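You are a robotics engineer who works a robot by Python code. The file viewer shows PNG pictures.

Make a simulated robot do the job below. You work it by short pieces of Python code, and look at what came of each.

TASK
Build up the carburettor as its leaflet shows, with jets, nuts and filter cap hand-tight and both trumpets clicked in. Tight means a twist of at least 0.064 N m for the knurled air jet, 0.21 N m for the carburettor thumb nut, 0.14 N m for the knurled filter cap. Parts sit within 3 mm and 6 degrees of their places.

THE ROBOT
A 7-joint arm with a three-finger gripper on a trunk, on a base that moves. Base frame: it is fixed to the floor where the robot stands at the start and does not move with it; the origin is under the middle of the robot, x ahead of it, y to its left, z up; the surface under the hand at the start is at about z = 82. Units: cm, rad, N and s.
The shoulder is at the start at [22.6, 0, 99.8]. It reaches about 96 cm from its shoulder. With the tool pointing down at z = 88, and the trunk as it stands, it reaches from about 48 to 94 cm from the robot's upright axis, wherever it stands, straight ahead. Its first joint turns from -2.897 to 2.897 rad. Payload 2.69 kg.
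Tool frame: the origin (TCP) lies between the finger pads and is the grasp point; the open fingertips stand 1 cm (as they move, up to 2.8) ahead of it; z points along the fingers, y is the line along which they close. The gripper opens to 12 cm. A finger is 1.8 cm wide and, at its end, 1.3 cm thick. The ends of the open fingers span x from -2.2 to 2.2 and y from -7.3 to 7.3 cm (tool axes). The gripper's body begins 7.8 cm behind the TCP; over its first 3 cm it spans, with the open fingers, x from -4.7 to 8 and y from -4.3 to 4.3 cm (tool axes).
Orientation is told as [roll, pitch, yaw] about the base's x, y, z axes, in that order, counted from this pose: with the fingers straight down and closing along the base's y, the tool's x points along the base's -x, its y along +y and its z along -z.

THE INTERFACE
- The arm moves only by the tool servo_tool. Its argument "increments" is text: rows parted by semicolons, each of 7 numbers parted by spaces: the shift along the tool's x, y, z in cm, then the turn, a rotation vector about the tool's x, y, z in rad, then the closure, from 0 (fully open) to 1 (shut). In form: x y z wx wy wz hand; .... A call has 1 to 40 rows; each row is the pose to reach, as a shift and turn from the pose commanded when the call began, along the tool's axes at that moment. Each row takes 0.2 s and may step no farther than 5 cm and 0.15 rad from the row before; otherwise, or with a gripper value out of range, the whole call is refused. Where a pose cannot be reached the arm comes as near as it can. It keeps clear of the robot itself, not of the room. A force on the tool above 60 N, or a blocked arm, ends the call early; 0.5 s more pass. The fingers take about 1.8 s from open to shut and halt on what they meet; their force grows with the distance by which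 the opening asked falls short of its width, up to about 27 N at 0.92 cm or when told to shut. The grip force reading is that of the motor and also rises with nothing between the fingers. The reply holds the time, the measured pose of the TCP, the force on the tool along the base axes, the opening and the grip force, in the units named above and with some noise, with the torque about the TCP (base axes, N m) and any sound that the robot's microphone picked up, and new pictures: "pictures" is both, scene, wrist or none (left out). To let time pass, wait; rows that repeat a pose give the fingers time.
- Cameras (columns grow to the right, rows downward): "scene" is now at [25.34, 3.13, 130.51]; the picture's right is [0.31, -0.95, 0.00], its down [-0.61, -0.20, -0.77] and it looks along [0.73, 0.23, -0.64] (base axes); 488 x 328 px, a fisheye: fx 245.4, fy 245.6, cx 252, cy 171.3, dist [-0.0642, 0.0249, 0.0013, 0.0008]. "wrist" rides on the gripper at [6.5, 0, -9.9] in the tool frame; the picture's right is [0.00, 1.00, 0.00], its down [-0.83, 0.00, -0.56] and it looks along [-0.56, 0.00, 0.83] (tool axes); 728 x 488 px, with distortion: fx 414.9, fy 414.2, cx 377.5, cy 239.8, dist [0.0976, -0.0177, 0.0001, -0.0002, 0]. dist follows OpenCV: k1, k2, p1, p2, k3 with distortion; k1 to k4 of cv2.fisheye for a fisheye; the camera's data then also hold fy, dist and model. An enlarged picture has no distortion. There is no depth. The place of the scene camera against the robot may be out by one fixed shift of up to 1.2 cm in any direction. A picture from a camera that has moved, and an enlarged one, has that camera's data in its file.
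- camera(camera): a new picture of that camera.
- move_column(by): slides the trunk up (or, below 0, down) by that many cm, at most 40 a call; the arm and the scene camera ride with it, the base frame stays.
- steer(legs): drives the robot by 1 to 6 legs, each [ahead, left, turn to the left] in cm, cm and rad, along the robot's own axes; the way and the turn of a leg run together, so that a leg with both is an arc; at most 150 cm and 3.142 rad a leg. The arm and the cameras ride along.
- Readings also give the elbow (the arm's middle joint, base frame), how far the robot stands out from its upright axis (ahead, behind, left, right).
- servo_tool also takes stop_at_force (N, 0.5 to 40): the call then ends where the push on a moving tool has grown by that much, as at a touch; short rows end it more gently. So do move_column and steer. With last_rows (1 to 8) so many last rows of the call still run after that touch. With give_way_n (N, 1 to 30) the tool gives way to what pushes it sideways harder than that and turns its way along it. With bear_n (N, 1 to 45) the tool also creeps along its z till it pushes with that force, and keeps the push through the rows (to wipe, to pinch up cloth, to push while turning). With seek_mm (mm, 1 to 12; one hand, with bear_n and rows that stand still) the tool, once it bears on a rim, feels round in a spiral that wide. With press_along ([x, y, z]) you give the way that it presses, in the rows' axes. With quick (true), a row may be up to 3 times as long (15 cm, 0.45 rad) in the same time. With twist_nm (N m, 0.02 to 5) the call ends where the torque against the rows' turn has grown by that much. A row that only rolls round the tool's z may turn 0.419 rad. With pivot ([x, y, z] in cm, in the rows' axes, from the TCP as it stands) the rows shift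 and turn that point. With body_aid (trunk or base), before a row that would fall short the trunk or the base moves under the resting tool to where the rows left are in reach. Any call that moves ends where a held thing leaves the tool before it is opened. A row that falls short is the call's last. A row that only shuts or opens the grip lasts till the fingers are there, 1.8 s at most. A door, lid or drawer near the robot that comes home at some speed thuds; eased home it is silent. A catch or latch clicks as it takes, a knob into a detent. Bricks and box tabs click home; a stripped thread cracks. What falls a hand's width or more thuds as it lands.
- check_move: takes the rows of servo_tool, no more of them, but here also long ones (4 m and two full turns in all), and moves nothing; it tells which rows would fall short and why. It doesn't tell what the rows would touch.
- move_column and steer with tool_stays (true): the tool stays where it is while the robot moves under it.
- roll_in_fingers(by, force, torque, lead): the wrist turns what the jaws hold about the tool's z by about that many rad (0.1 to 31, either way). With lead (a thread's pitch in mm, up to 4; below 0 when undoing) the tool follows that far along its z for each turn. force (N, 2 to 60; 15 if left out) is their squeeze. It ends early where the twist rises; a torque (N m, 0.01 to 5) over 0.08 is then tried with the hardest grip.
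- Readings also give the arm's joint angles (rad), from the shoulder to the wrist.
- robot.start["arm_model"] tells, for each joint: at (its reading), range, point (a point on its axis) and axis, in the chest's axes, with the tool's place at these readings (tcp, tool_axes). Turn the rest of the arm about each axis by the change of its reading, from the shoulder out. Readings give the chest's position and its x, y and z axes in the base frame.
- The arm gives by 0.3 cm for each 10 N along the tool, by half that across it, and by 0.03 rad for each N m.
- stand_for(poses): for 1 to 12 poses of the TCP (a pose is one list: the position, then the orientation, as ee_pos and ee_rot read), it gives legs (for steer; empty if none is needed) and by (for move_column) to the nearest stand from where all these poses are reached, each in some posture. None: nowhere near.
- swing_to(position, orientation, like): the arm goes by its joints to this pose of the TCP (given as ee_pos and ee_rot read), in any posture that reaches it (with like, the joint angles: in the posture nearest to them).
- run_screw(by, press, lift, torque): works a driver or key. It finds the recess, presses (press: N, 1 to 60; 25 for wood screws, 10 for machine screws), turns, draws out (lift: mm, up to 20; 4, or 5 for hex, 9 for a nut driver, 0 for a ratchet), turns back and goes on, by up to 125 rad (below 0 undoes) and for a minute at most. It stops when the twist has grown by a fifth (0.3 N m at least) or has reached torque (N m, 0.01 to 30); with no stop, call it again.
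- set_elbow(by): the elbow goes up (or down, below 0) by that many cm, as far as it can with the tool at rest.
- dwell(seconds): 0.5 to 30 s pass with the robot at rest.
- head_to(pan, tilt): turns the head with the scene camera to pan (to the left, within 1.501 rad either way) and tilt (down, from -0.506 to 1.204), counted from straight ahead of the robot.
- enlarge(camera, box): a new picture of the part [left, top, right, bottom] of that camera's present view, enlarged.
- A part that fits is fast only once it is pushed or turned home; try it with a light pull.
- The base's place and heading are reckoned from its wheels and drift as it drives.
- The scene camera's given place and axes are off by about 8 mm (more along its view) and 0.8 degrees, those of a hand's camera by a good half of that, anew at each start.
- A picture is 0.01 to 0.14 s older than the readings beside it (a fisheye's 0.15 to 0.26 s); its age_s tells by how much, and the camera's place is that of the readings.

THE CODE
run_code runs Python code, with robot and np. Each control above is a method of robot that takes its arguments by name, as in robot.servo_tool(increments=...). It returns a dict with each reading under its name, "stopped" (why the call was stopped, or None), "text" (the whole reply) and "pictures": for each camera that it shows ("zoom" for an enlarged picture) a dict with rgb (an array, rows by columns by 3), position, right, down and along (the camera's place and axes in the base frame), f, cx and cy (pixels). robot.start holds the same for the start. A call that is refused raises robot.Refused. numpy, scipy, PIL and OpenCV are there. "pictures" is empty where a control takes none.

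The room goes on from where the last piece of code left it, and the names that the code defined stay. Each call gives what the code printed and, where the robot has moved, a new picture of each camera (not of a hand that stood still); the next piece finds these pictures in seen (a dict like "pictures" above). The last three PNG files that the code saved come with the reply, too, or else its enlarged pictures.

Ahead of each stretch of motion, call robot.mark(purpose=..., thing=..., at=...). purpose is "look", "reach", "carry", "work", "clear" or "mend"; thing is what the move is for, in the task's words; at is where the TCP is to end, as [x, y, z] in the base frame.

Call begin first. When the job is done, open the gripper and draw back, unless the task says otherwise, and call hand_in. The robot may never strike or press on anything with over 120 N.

Request:
begin()

```text
The code runs in /workdir/runs/start0.
time_s: 0.0
ee_pos: [56.7, 8.74, 112.59]
ee_rot: [0.0, -0.002, -0.001]
contact_force: [0.0, -0.4, 0.3]
ft_torque: [-0.01, 0.0, 0.01]
gripper_width: 12.01
finger_force: 0.0
joint angles: [0.843, 2.072, -0.913, 1.787, -0.873, 2.005, -1.864]
elbow: [45.04, -21.09, 119.05]
trunk travel left (down, up): [-57.5, 3.8]
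robot x, y, heading: [0.32, 0.02, -0.003]
stands out: [61.4, 30.6, 30.6, 30.6]
chest position: [12.59, 0.04, 99.81]
chest axes: [[1.0, 0.0, 0.0], [0.0, 1.0, 0.0], [0.0, 0.0, 1.0]]
head pan, tilt: [0.311, 0.695]
at 0 s; pictures: scene, wrist
```

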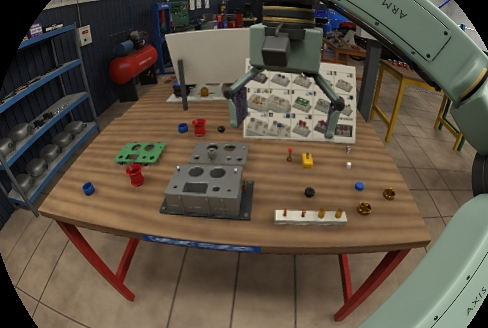

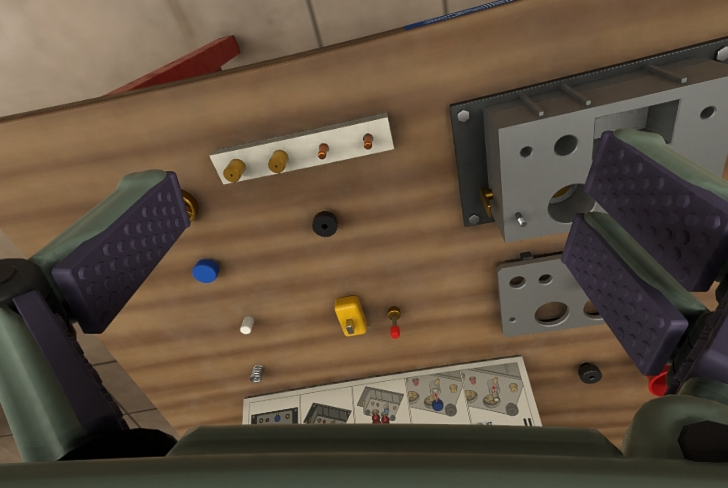

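```python
from PIL import Image
import json
print({k:(v if k not in('pictures',) else list(v.keys())) for k,v in robot.start.items() if k!='text'})
r=robot.enlarge(camera='scene', box=[236,55,366,150])
z=r['pictures']['zoom']; print({k:v for k,v in z.items() if k!='rgb'}, z['rgb'].shape)
Image.fromarray(z['rgb']).save('a.png')
r=robot.enlarge(camera='scene', box=[150,130,270,230])
Image.fromarray(r['pictures']['zoom']['rgb']).save('b.png')
r=robot.enlarge(camera='scene', box=[265,135,415,235])
Image.fromarray(r['pictures']['zoom']['rgb']).save('c.png')
```

```text
{'stopped': None, 'time_s': 0.0, 'ee_pos': [56.7, 8.74, 112.59], 'ee_rot': [0.0, -0.002, -0.001], 'contact_force': [0.0, -0.4, 0.3], 'ft_torque': [-0.01, 0.0, 0.01], 'gripper_width': 12.01, 'finger_force': 0.0, 'joint angles': [0.843, 2.072, -0.913, 1.787, -0.873, 2.005, -1.864], 'elbow': [45.04, -21.09, 119.05], 'trunk travel left (down, up)': [-57.5, 3.8], 'robot x, y, heading': [0.32, 0.02, -0.003], 'stands out': [61.4, 30.6, 30.6, 30.6], 'chest position': [12.59, 0.04, 99.81], 'chest axes': [[1.0, 0.0, 0.0], [0.0, 1.0, 0.0], [0.0, 0.0, 1.0]], 'head pan, tilt': [0.311, 0.695], 'pictures': ['scene', 'wrist'], 'arm_model': {'at': [0.84264, 2.07118, -0.91263, 1.78704, -0.87249, 2.00469, -1.86314], 'range': [[-2.86234, 2.86234], [-1.15192, 2.16421], [-2.56563, 2.56563], [0.03491, 2.56563], [-2.86234, 2.86234], [-2.00713, 2.00713], [-3.00197, 3.00197]], 'point': [[10.0, 0.0, 10.0], [10.0, 0.0, 0.0], [16.31, -7.07, 5.18], [32.41, -20.95, 19.16], [37.73, -12.63, 26.07], [44.11, 8.63, 36.39], [44.12, 8.64, 29.39]], 'axis': [[0.0, 0.0, -1.0], [-0.7464, -0.6655, 0.0], [0.5839, -0.6549, 0.4797], [-0.7091, -0.1238, 0.6942], [0.2608, 0.8686, 0.4213], [-0.9577, 0.2879, -0.0008], [0.0011, 0.0007, -1.0]], 'slides': [False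, False, False, False, False, False, False], 'tcp': [44.14, 8.65, 12.85], 'tool_axes': [[-1.0, -0.0004, -0.0011], [-0.0004, 1.0, 0.0007], [0.0011, 0.0007, -1.0]]}}
{'position': array([ 25.34,   3.13, 130.51]), 'right': array([ 0.306, -0.952,  0.   ]), 'down': array([-0.61  , -0.196 , -0.7678]), 'along': array([ 0.731 ,  0.2349, -0.6407]), 'f': 765.1, 'cx': 54.8, 'cy': 497.9, 'age_s': 0.226} (488, 488, 3)
at 0 s; pictures: a.png, b.png, c.png
```

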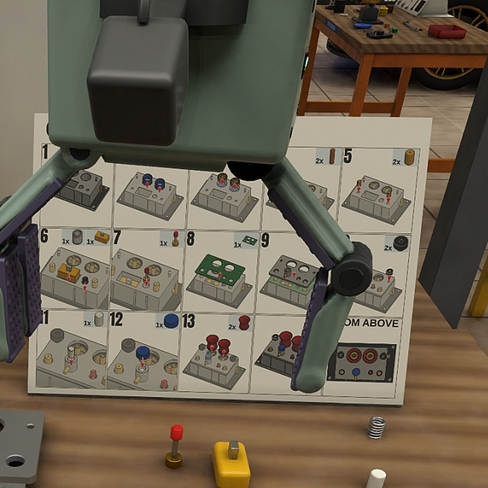

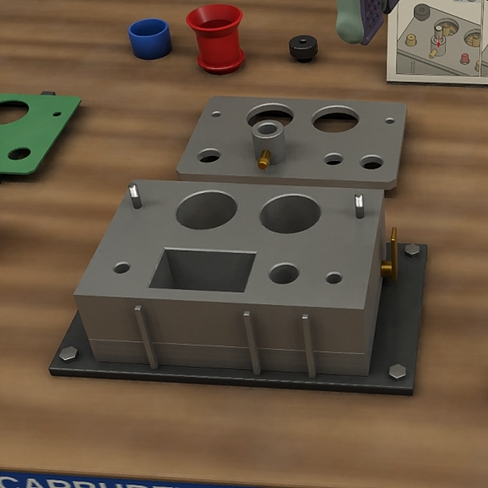

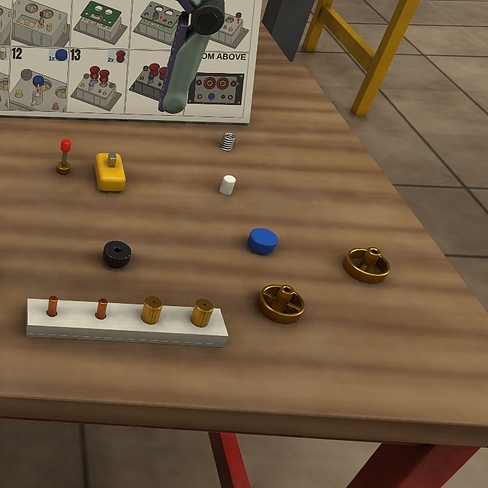

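```python
def zoom(cam, box, name=None, scale=1):
    r=robot.enlarge(camera=cam, box=list(box))
    z=r['pictures']['zoom']
    im=Image.fromarray(z['rgb'])
    if scale!=1: im=im.resize((int(im.width*scale),int(im.height*scale)),Image.LANCZOS)
    if name: im.save(name)
    return z
zoom('scene',[240,62,300,122],'a.png',2)
zoom('scene',[298,62,358,122],'b.png',2)
zoom('scene',[240,90,300,150],'c.png',2)
```

```text
at 0 s; pictures: a.png, b.png, c.png
```

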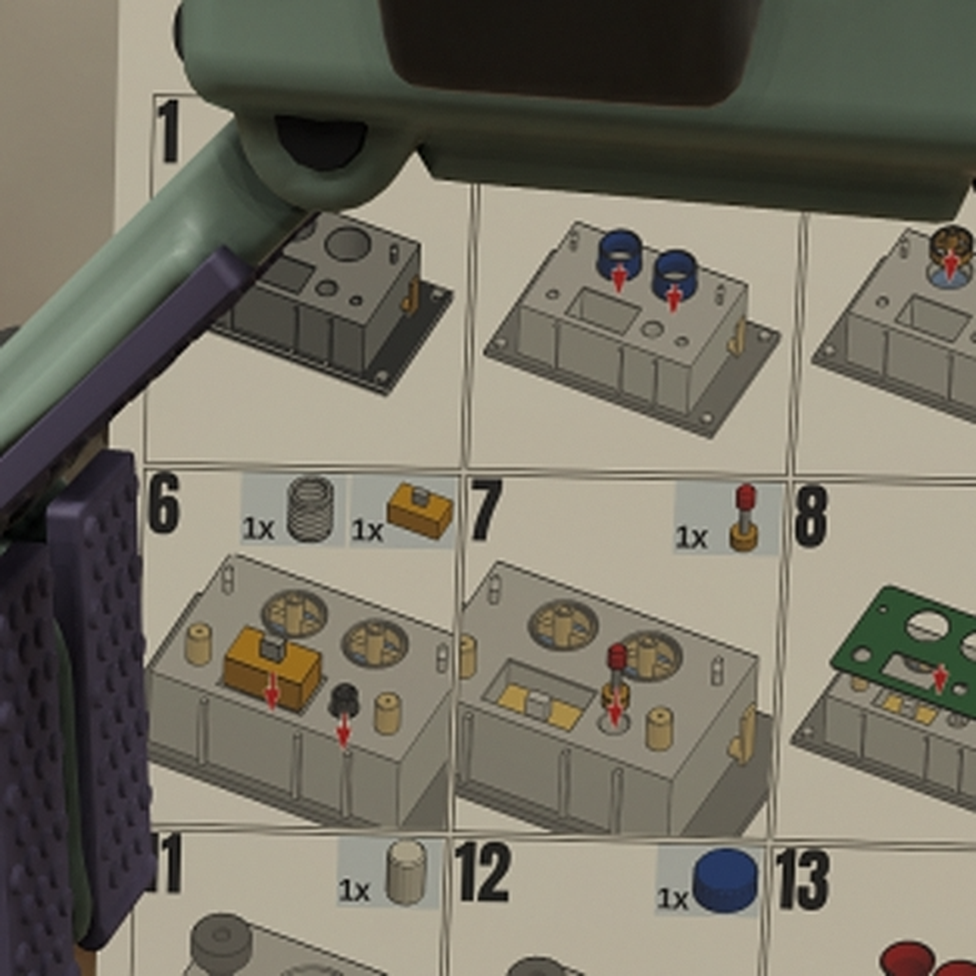

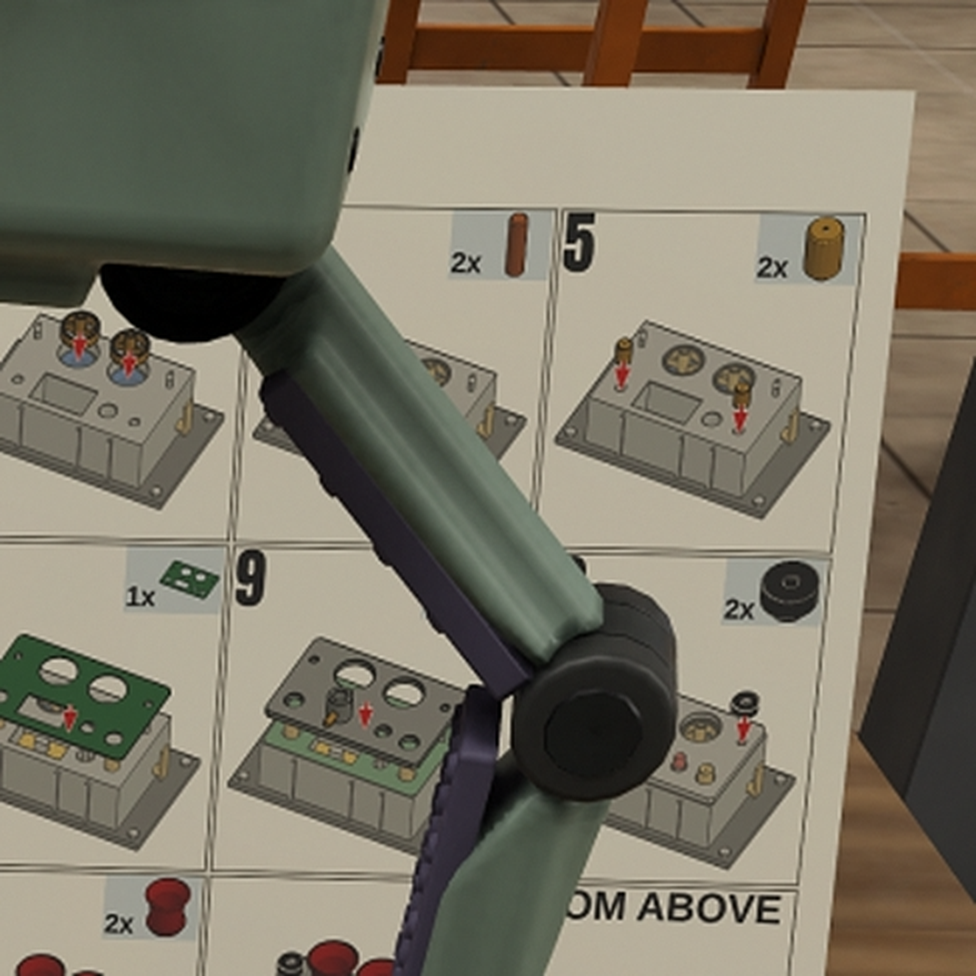

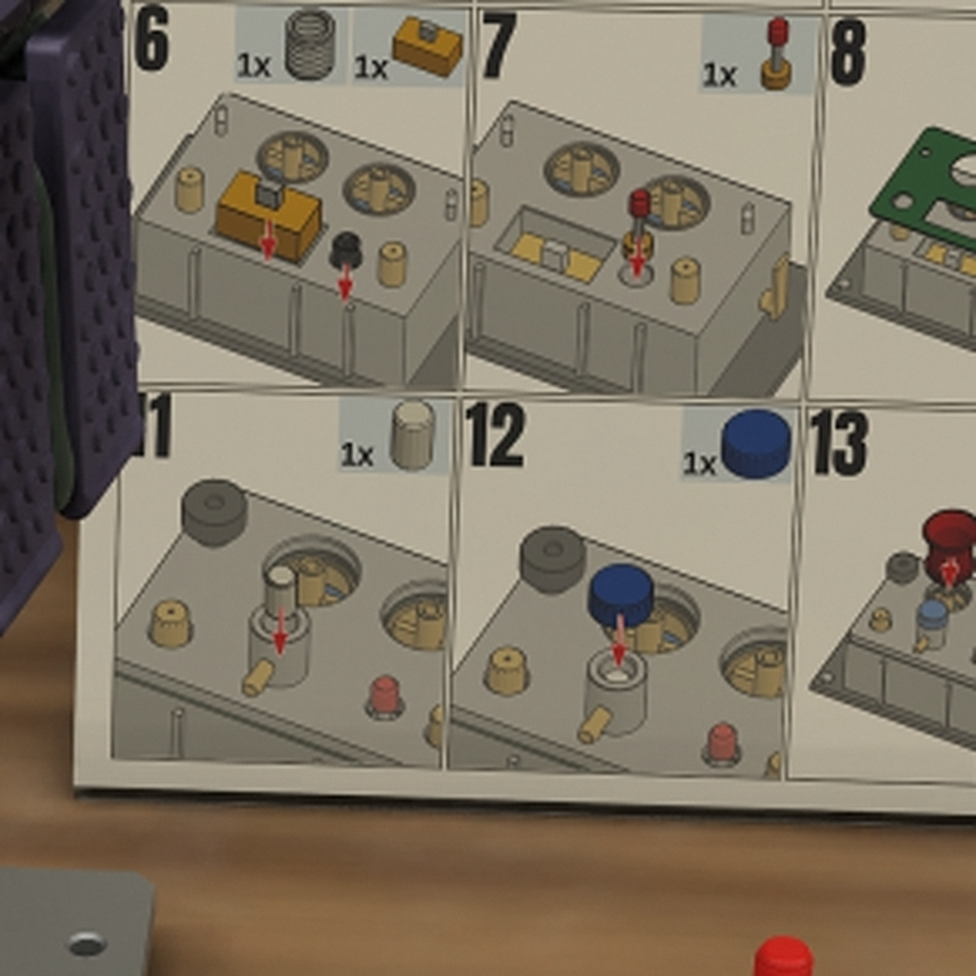

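```python
zoom('scene',[290,100,360,150],'a.png',2)
zoom('scene',[70,130,180,210],'b.png',2)
zoom('scene',[160,80,250,150],'c.png',2)
```

```text
at 0 s; pictures: a.png, b.png, c.png
```

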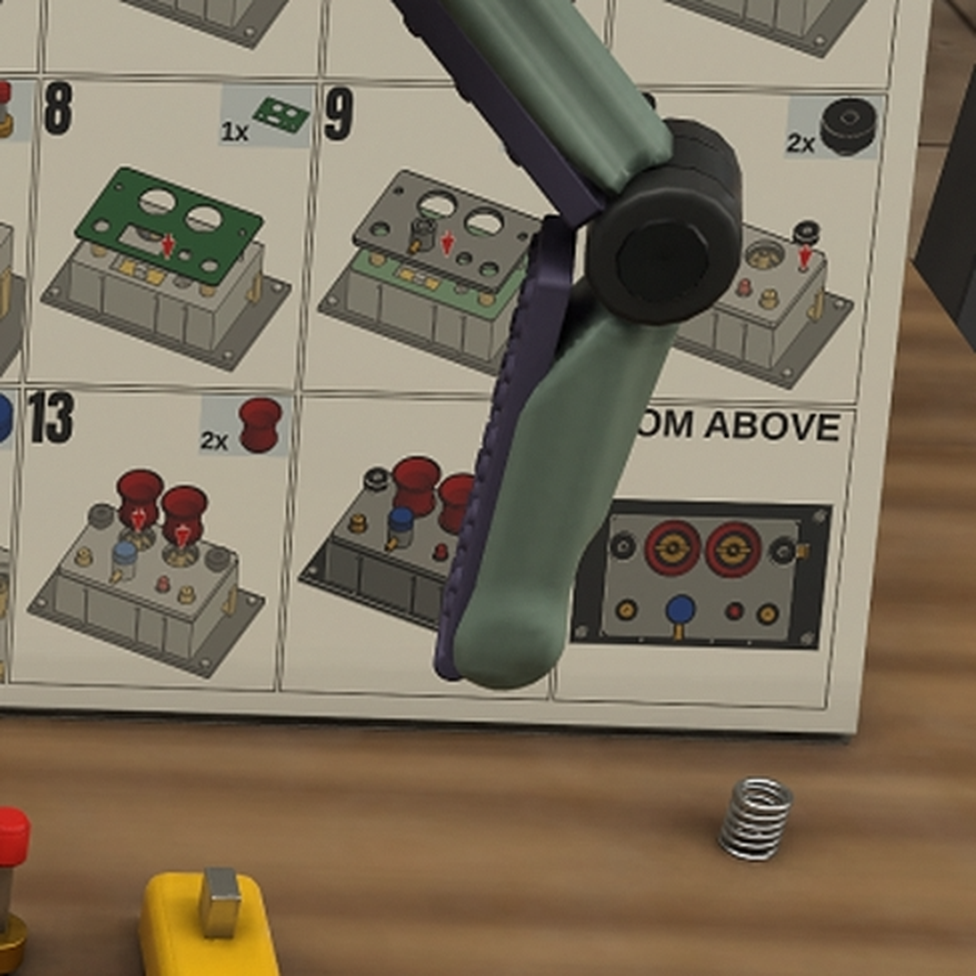

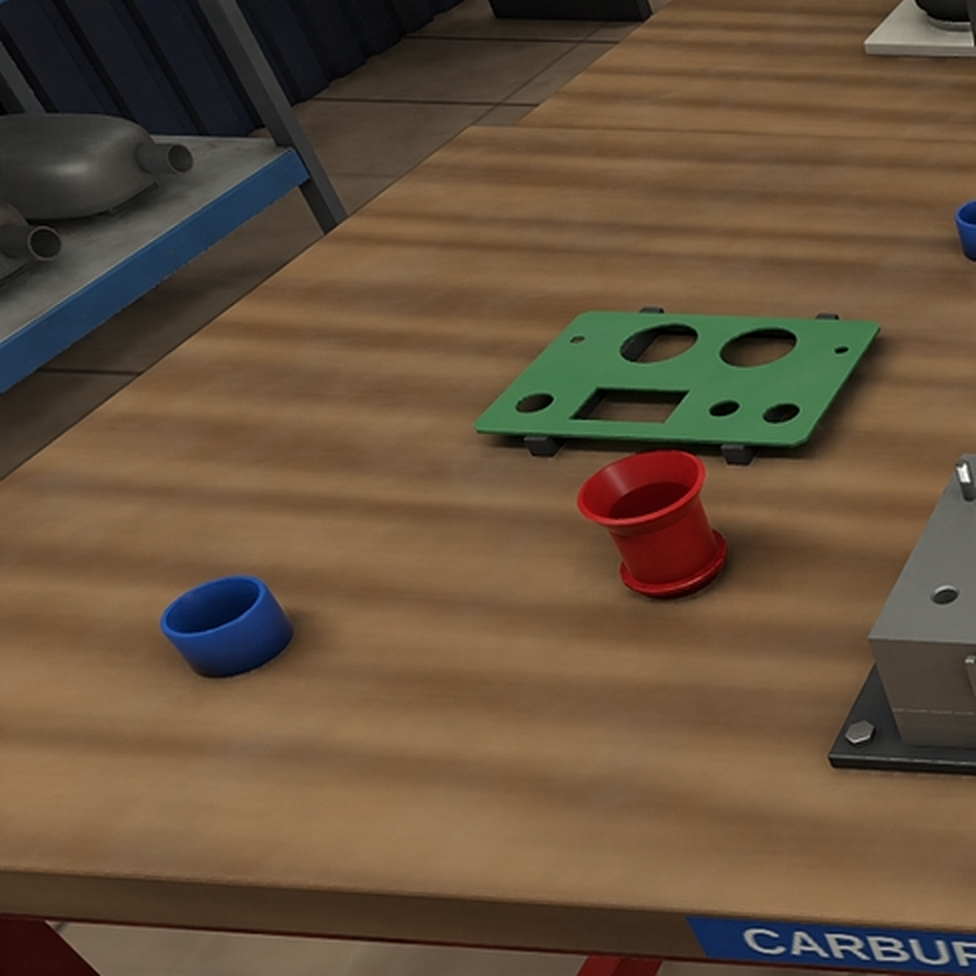

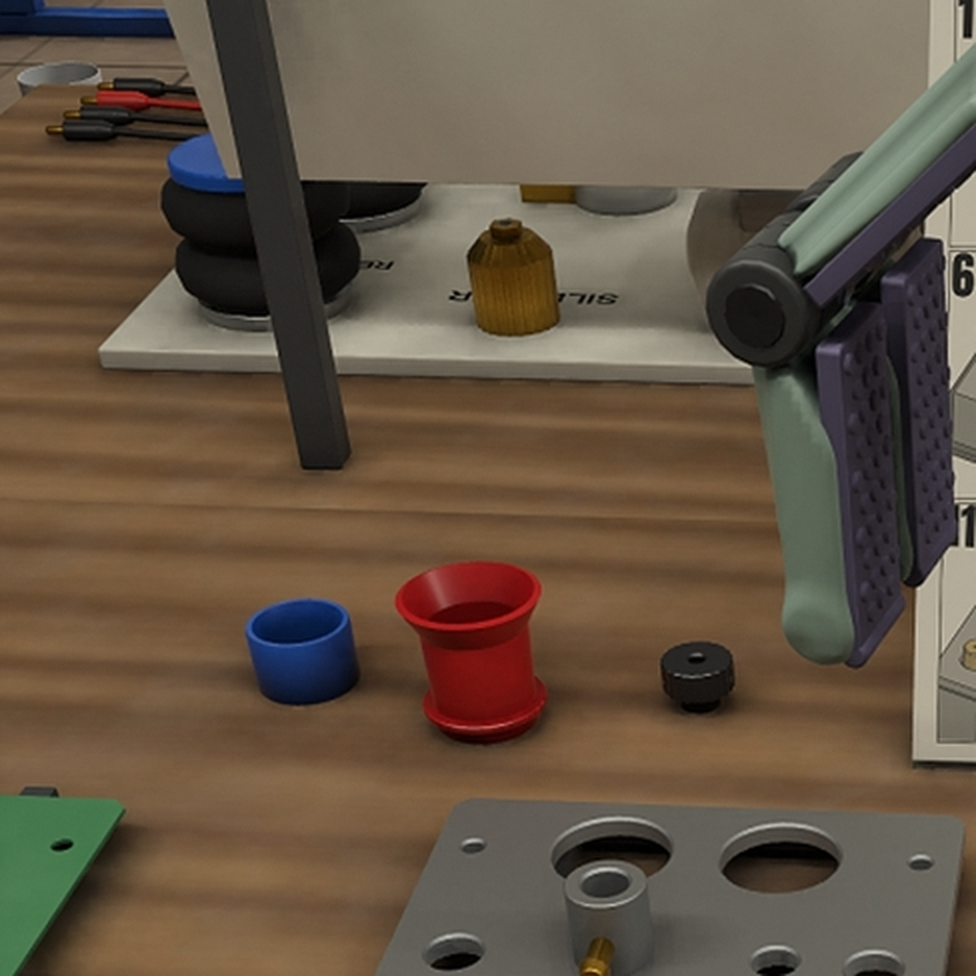

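```python
w0=robot.start['pictures']['wrist']; s0=robot.start['pictures']['scene']
print({k:v for k,v in w0.items() if k!='rgb'}); print({k:v for k,v in s0.items() if k!='rgb'})
z=zoom('wrist',[440,30,728,260],'a.png',1.5); print({k:v for k,v in z.items() if k!='rgb'}, z['rgb'].shape)
z=zoom('wrist',[190,100,420,260],'b.png',1.5)
z=zoom('wrist',[180,240,430,400],'c.png',1.5)
```

```text
{'position': array([ 50.13,   8.63, 122.59]), 'right': array([-3.5e-03,  1.0e+00,  7.0e-04]), 'down': array([0.8306, 0.0025, 0.5568]), 'along': array([ 0.5568,  0.0026, -0.8306]), 'f': 414.9, 'cx': 377.5, 'cy': 239.8, 'fy': 414.2, 'dist': array([ 0.0976, -0.0177,  0.0001, -0.0002,  0.    ]), 'model': 'radial', 'age_s': 0.083}
{'position': array([ 25.34,   3.13, 130.51]), 'right': array([ 0.306, -0.952,  0.   ]), 'down': array([-0.61  , -0.196 , -0.7678]), 'along': array([ 0.731 ,  0.2349, -0.6407]), 'f': 245.4, 'cx': 252.0, 'cy': 171.3, 'fy': 245.6, 'dist': array([-0.0642,  0.0249,  0.0013,  0.0008]), 'model': 'fisheye', 'age_s': 0.226}
{'position': array([ 50.13,   8.63, 122.59]), 'right': array([-3.5e-03,  1.0e+00,  7.0e-04]), 'down': array([0.8306, 0.0025, 0.5568]), 'along': array([ 0.5568,  0.0026, -0.8306]), 'f': 893.9, 'cx': -57.4, 'cy': 441.8, 'age_s': 0.083} (485, 728, 3)
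at 0 s; pictures: a.png, b.png, c.png
```

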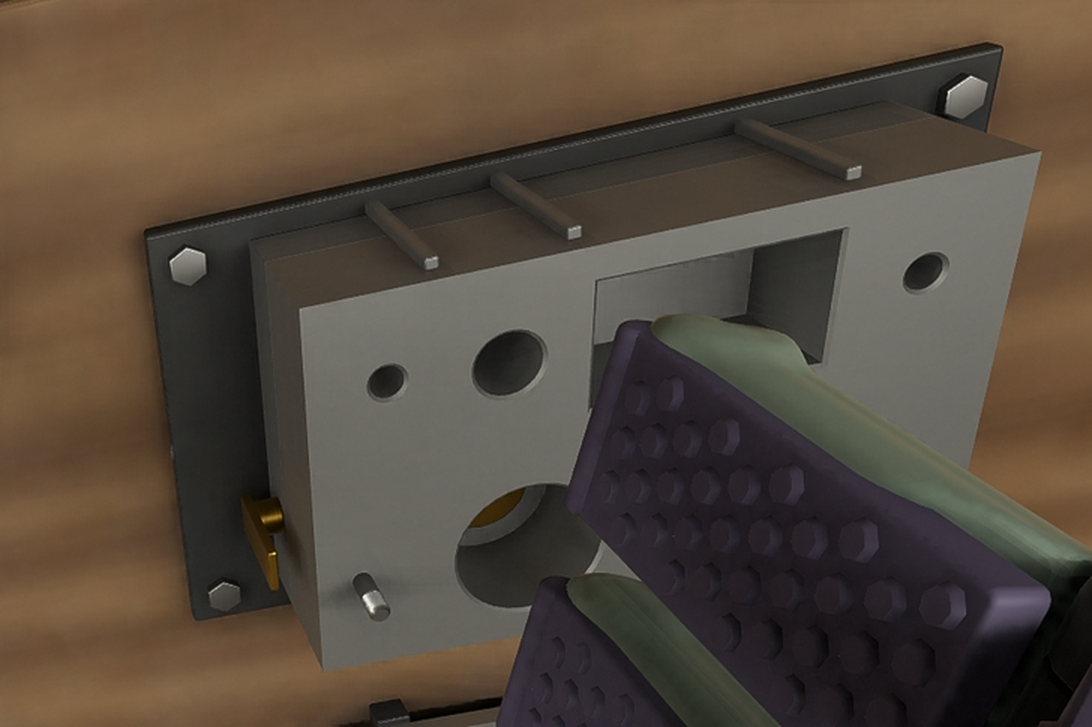

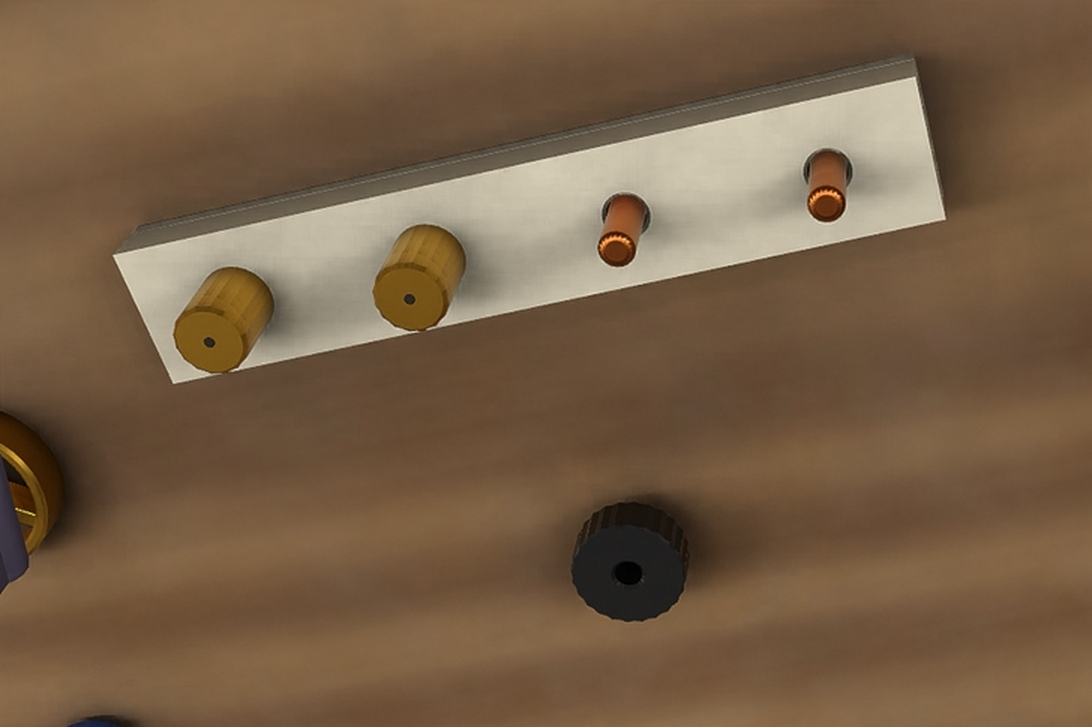

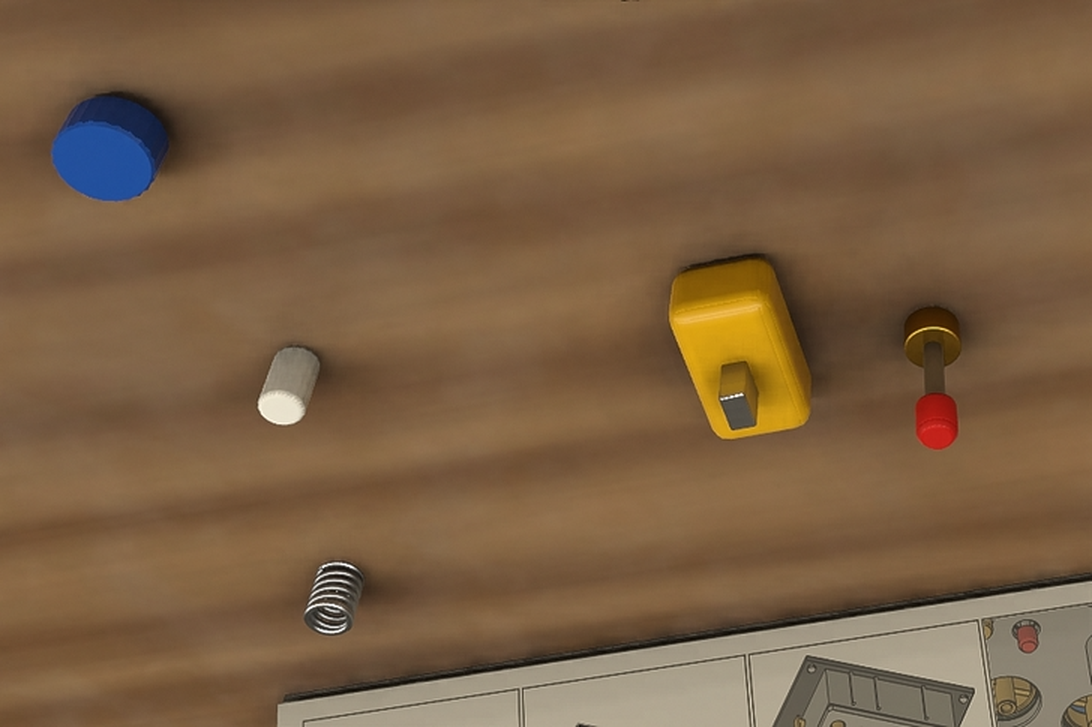

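```python
import cv2, time
from scipy.spatial.transform import Rotation as Rot
from scipy.optimize import least_squares
from PIL import ImageDraw
np.set_printoptions(precision=3, suppress=True, linewidth=160)
R0=np.array([[-1,0,0],[0,1,0],[0,0,-1.]])
def tool_R(rpy): return Rot.from_euler('xyz',rpy).as_matrix()@R0
def camR(p): return np.array([p['right'],p['down'],p['along']],float).T
def ray_cam(p,uv):
    uv=np.atleast_2d(np.array(uv,float))
    K=np.array([[p['f'],0,p['cx']],[0,p.get('fy',p['f']),p['cy']],[0,0,1]])
    if p.get('model')=='fisheye':
        n=cv2.fisheye.undistortPoints(uv.reshape(-1,1,2),K,np.array(p['dist'],float)).reshape(-1,2)
    elif 'dist' in p:
        n=cv2.undistortPoints(uv.reshape(-1,1,2),K,np.array(p['dist'],float)).reshape(-1,2)
    else:
        n=(uv-[p['cx'],p['cy']])/p['f']
    return np.c_[n,np.ones(len(n))]
def ray(p,uv):
    d=ray_cam(p,uv)@camR(p).T
    return d/np.linalg.norm(d,axis=1,keepdims=True)
def on_z(p,uv,z):
    d=ray(p,uv); o=np.array(p['position'],float)
    P=o+d*((z-o[2])/d[:,2])[:,None]
    return P[0] if len(P)==1 else P
def proj(p,P):
    P=np.atleast_2d(np.array(P,float))
    c=(P-np.array(p['position'],float))@camR(p)
    K=np.array([[p['f'],0,p['cx']],[0,p.get('fy',p['f']),p['cy']],[0,0,1]])
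    if p.get('model')=='fisheye':
        uv,_=cv2.fisheye.projectPoints(c.reshape(-1,1,3),np.zeros(3),np.zeros(3),K,np.array(p['dist'],float))
    elif 'dist' in p:
        uv,_=cv2.projectPoints(c.reshape(-1,1,3),np.zeros(3),np.zeros(3),K,np.array(p['dist'],float))
    else:
        uv=c[:,:2]/c[:,2:]*p['f']+[p['cx'],p['cy']]
    uv=uv.reshape(-1,2)
    return uv[0] if len(uv)==1 else uv
def tri(obs):
    A=np.zeros((3,3));b=np.zeros(3)
    for p,uv in obs:
        d=ray(p,uv)[0];M=np.eye(3)-np.outer(d,d);A+=M;b+=M@np.array(p['position'],float)
    X=np.linalg.solve(A,b)
    e=[np.linalg.norm(np.cross(X-p['position'],ray(p,uv)[0])) for p,uv in obs]
    return X,np.round(e,2)
for n,s,w in [('nutA',(310,191),(324,225)),('cap',(359.5,185),(205,272)),('stud R top',(238.5,169),(522,222)),('wellR',(232,186.5),(526,151.5)),('pump',(220,185.5),(566,145)),('wellL',(180,184.5),(707,112)),('rackcorner',(275,211),(394,147))]:
    print(n,tri([(s0,s),(w0,w)]))
for n,s in [('ventA',(89,191)),('ventB',(183,130)),('trA',(137,182)),('trB',(200,133)),('nutB',(221,131)),('auxA',(364,209)),('auxB',(390,194)),('gasket',(141,153)),('cover',(220,153)),('spring',(348,151)),('filter',(349,167)),('plunger',(290,159)),('float',(307,162)),('leafletBL',(243,139)),('leafletBR',(355,143))]:
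    print(n,on_z(s0,s,82.5))
```

```text
nutA (array([73.254,  2.747, 85.614]), array([0.41, 0.41]))
cap (array([ 80.404, -11.497,  84.867]), array([0.66, 0.66]))
stud R top (array([68.28 , 20.553, 92.766]), array([0.18, 0.18]))
wellR (array([62.237, 19.809, 92.503]), array([0.08, 0.08]))
pump (array([61.797, 22.625, 92.404]), array([0.1, 0.1]))
wellL (array([59.967, 32.518, 91.273]), array([0.08, 0.08]))
rackcorner (array([65.071, 10.098, 84.311]), array([0.21, 0.21]))
ventA [53.67  69.454 82.5  ]
ventB [96.367 55.245 82.5  ]
trA [63.919 53.83  82.5  ]
trB [96.038 47.08  82.5  ]
nutB [99.671 39.66  82.5  ]
auxA [ 74.038 -14.163  82.5  ]
auxB [ 82.775 -23.618  82.5  ]
gasket [77.605 63.022 82.5  ]
cover [86.002 34.005 82.5  ]
spring [101.836  -9.086  82.5  ]
filter [92.137 -9.362 82.5  ]
plunger [89.937 10.775 82.5  ]
float [90.133  5.065 82.5  ]
leafletBL [96.648 29.501 82.5  ]
leafletBR [108.697 -12.129  82.5  ]
at 0 s; pictures: none, as the robot has not moved
```

```python
zoom('scene',[352,178,402,222],'a.png',2)
zoom('scene',[328,116,356,144],'b.png',2)
zoom('wrist',[240,365,420,430],'c.png',1.5)
for n,s in [('tableFL',(40,211)),('tableFR',(430,240))]:
    print(n,on_z(s0,s,82.5))
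```

```text
tableFL [36.95 84.49 82.5 ]
tableFR [ 66.768 -36.056  82.5  ]
at 0 s; pictures: a.png, b.png, c.png
```

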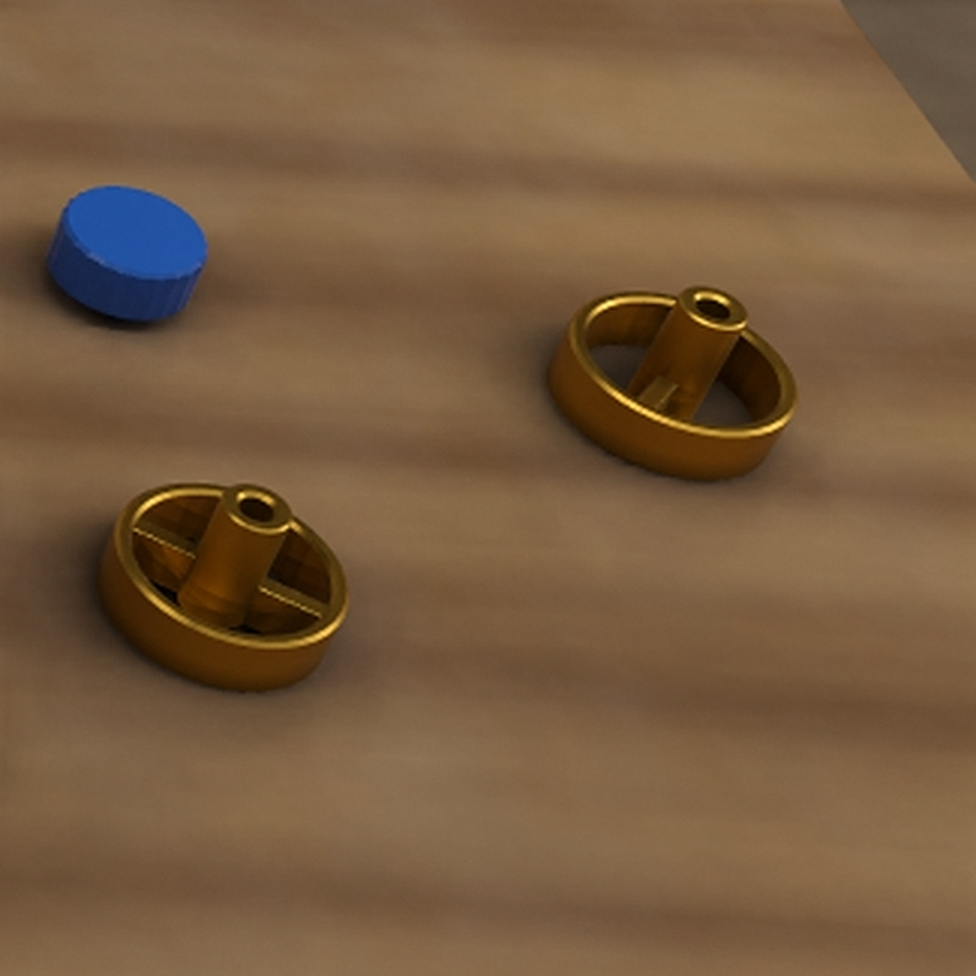

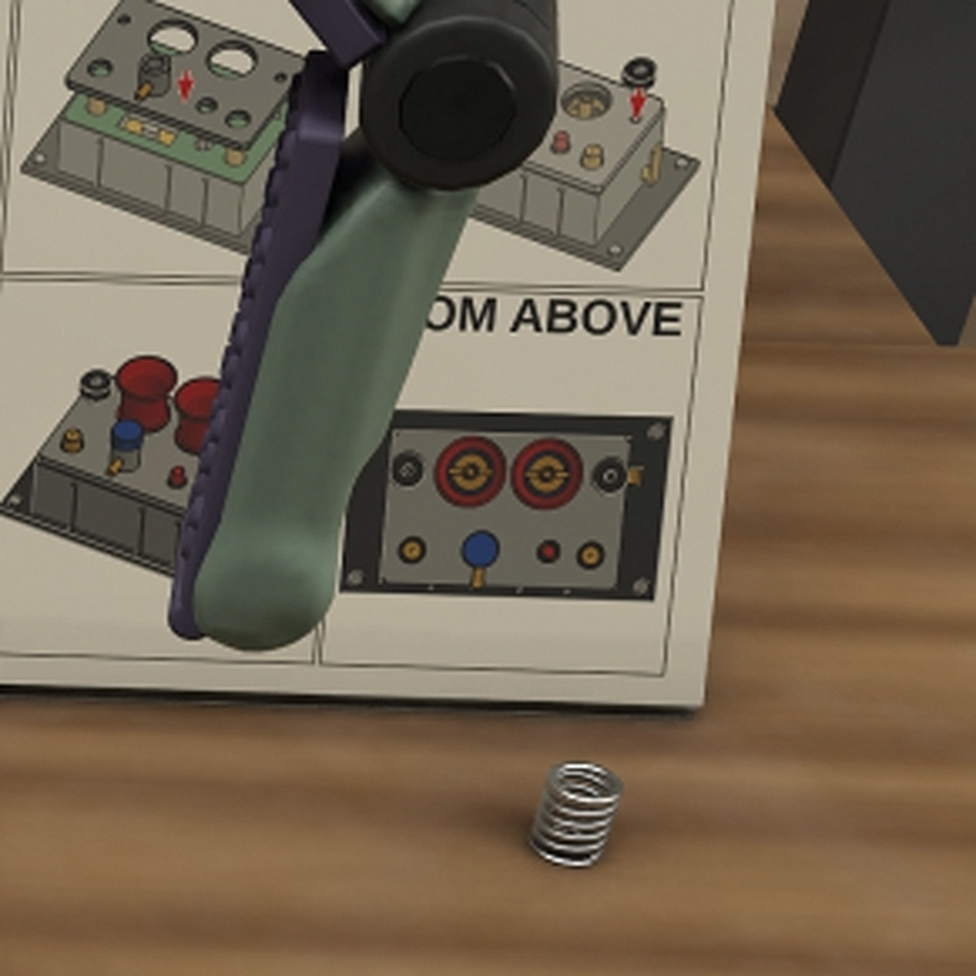

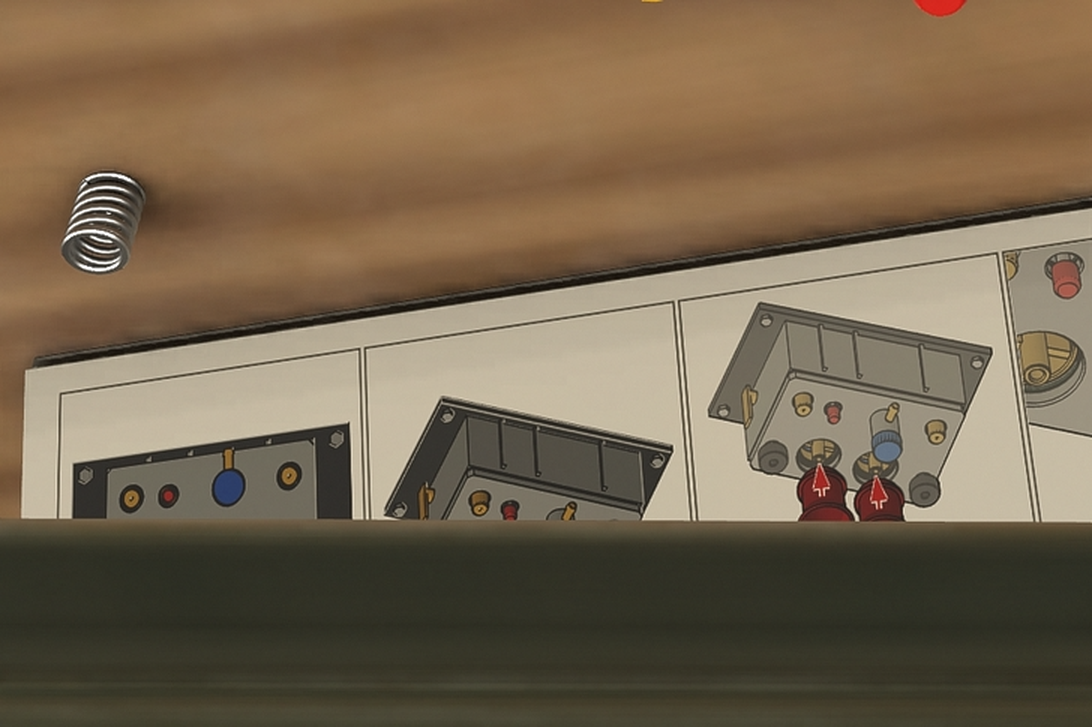

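```python
Z={}
Z['s_body']=zoom('scene',[150,140,265,225],'a.png',2)
Z['s_right']=zoom('scene',[268,135,378,230],'b.png',2)
Z['w_body']=zoom('wrist',[440,30,728,260])
Z['w_rack']=zoom('wrist',[190,100,420,260])
Z['w_small']=zoom('wrist',[180,240,430,400])
Z['w_cover']=zoom('wrist',[480,235,700,410],'c.png',1.5)
for uv in [(0,119),(200,84),(400,28)]: print(on_z(w0,uv,82))
```

```text
[ 63.863 -26.476  82.   ]
[60.112 -7.623 82.   ]
[55.313 10.621 82.   ]
at 0 s; pictures: a.png, b.png, c.png
```

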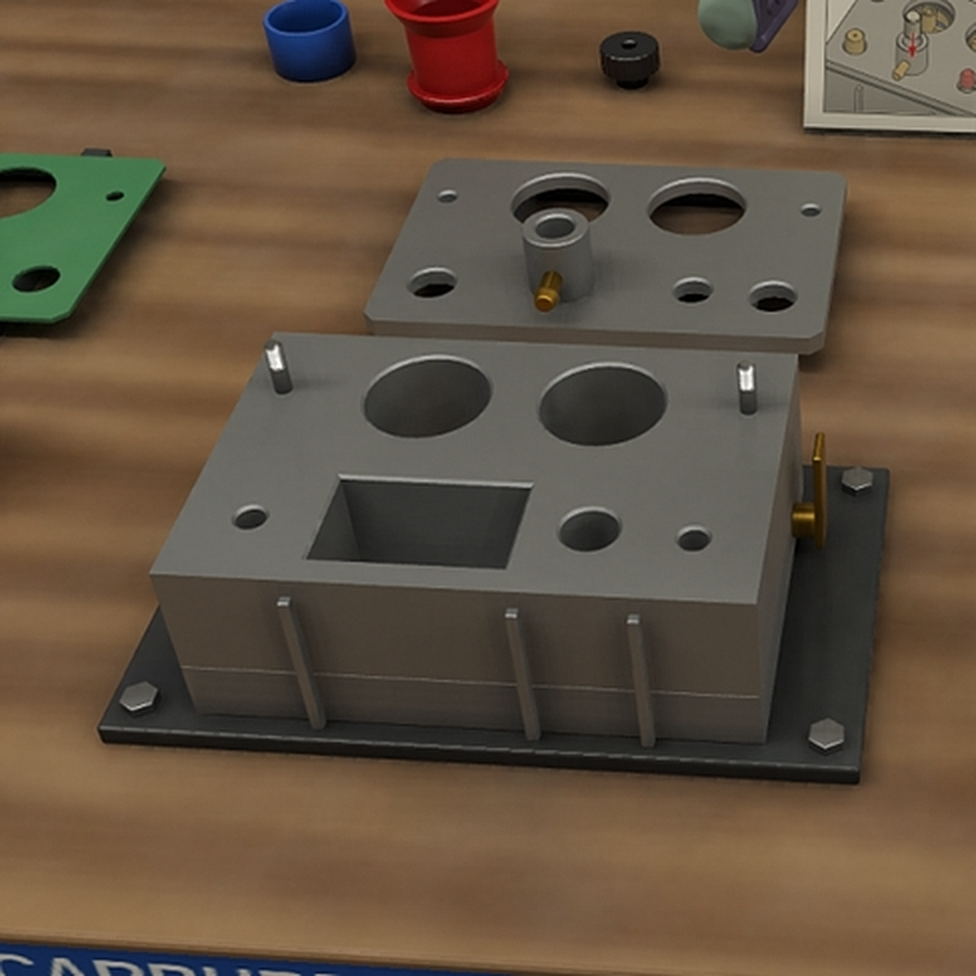

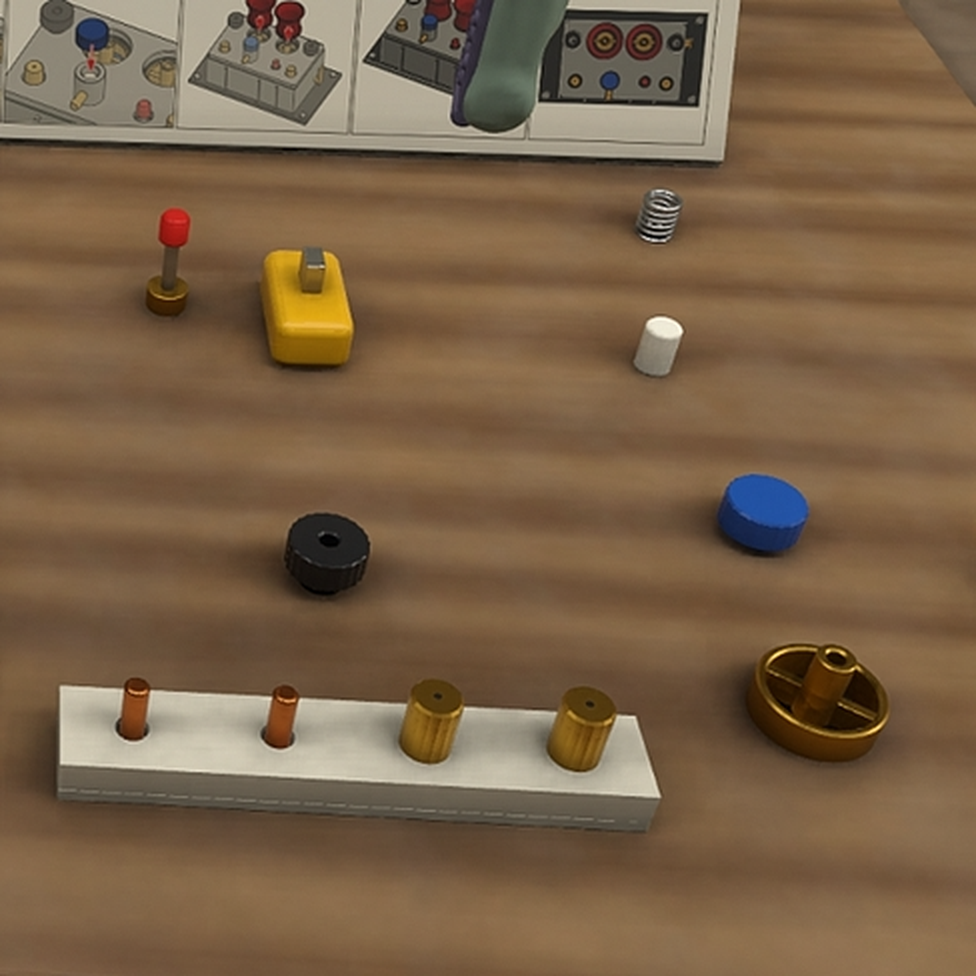

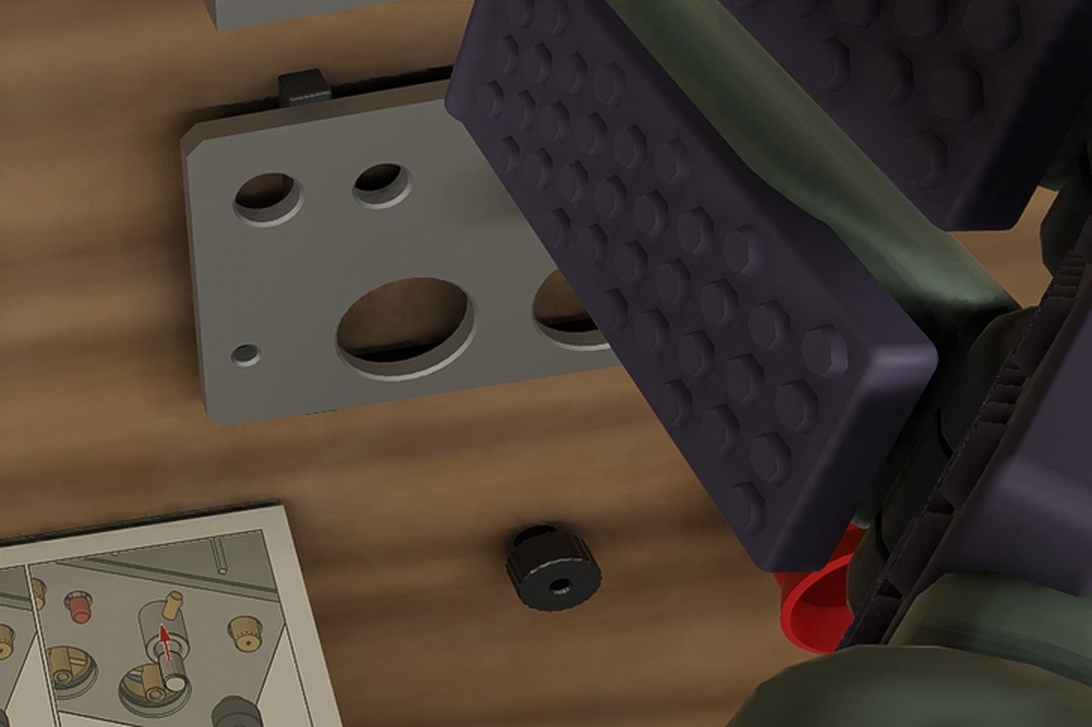

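```python
def d2o(uv,s): return (np.array(uv,float)+0.5)/s-0.5
M0={}
for n,a,b in [('wellR',(694,539),(387,382)),('pump',(590,528),(510,363)),('wellL',(250,517),(926,272)),('cFR',(757,603),(300,308)),('cFL',(151,573),(1041,152)),('cRR',(799,356),(324,668)),('boltFR',(826,733),(188,266)),('boltFL',(139,696),(965,97)),('boltRR',(857,478),(225,596)),('studRtop',(745,368),(379,612))]:
    M0[n]=[(Z['s_body'],d2o(a,2)),(Z['w_body'],d2o(b,1.5))]
for n,a,b in [('cvJetR',(773,295),(268,199)),('cvPl',(693,290),(382,186)),('cvStudR',(811,210),(246,355)),('nutB',(630,44),(560,586))]:
    M0[n]=[(Z['s_body'],d2o(a,2)),(Z['w_cover'],d2o(b,1.5))]
for n,a,b in [('tube1',(137,685),(826,204)),('tube2',(285,692),(616,248)),('jet1',(438,696),(410,299)),('jet2',(590,704),(209,342)),('nutA',(329,540),(628,573)),('rackFR',(660,797),(113,255)),('rackRL',(60,686),(945,219))]:
    M0[n]=[(Z['s_right'],d2o(a,2)),(Z['w_rack'],d2o(b,1.5))]
for n,a,b in [('cap',(765,501),(103,161)),('filter',(664,327),(282,408)),('plunger',(175,216),(937,436)),('floattab',(314,256),(739,413)),('spring',(663,200),(328,616))]:
    M0[n]=[(Z['s_right'],d2o(a,2)),(Z['w_small'],d2o(b,1.5))]
def adj(p,x):
    q=dict(p); R=Rot.from_rotvec(x[3:6]).as_matrix()
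    q['position']=np.array(p['position'])+x[:3]
    for k in('right','down','along'): q[k]=R@np.array(p[k])
    return q
def pts0(x):
    out={};res=[]
    for n,o in M0.items():
        ob=[(adj(o[0][0],x[:6]),o[0][1]),(adj(o[1][0],x[6:]),o[1][1])]
        X,_=tri(ob); out[n]=X
        for p,uv in ob: res+=list(proj(p,X)-uv)
    return out,np.array(res)
def f0(x):
    P,res=pts0(x)
    r=list(res/0.7)+list(x[:3]/0.8)+list(x[3:6]/0.01)+list(x[6:9]/0.3)+list(x[9:]/0.005)
    for grp in (['wellR','pump','wellL','cFR','cFL','cRR'],['boltFR','boltFL','boltRR'],['nutA','nutB'],['tube1','tube2'],['jet1','jet2'],['rackFR','rackRL']):
        zz=np.array([P[g][2] for g in grp]); r+=list((zz-zz.mean())/0.05)
    return np.array(r)
sol=least_squares(f0,np.zeros(12)); x0=sol.x; P0,res=pts0(x0)
print(x0, np.sqrt((res**2).mean()))
for n,v in P0.items(): print(n,v)
print('body',np.linalg.norm(P0['cFR']-P0['cFL']),np.linalg.norm(P0['cFR']-P0['cRR']), np.arctan2(*(P0['cFL']-P0['cFR'])[[1,0]])-np.pi/2)
sA=adj(Z['s_right'],x0[:6])
print('rack bottom', tri([(sA,d2o((647,831),2)),(adj(Z['w_rack'],x0[6:]),d2o((140,226),1.5))]))
```

```text
[-0.3    0.589 -1.811  0.009 -0.004 -0.01   0.042 -0.083  0.255  0.005  0.005  0.003] 0.20790723657070484
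wellR [64.109 21.941 87.655]
pump [63.484 25.141 87.814]
wellL [60.968 35.61  87.696]
cFR [61.993 19.124 87.767]
cFL [57.909 37.181 87.716]
cRR [73.601 21.808 87.703]
boltFR [62.744 17.326 81.659]
boltFL [57.742 39.234 81.641]
boltRR [74.557 20.052 81.653]
studRtop [70.538 22.519 89.34 ]
cvJetR [83.117 26.321 82.577]
cvPl [82.807 29.694 82.341]
cvStudR [89.638 26.919 82.371]
nutB [100.664  39.985  82.465]
tube1 [64.796  7.912 84.264]
tube2 [65.755  3.427 84.372]
jet1 [66.942 -1.127 84.391]
jet2 [67.968 -5.649 84.398]
nutA [75.096  2.887 82.44 ]
rackFR [66.883 -8.253 82.132]
rackRL [65.959 10.54  82.093]
cap [ 82.205 -12.142  82.053]
filter [91.533 -8.64  82.408]
plunger [90.069 11.311 84.922]
floattab [89.945  5.481 84.148]
spring [101.486  -8.781  82.247]
body 18.51383768023713 11.914601033050781 0.22243335932413433
rack bottom (array([66.9  , -8.244, 80.386]), array([0.06, 0.06]))
at 0 s; pictures: none, as the robot has not moved
```

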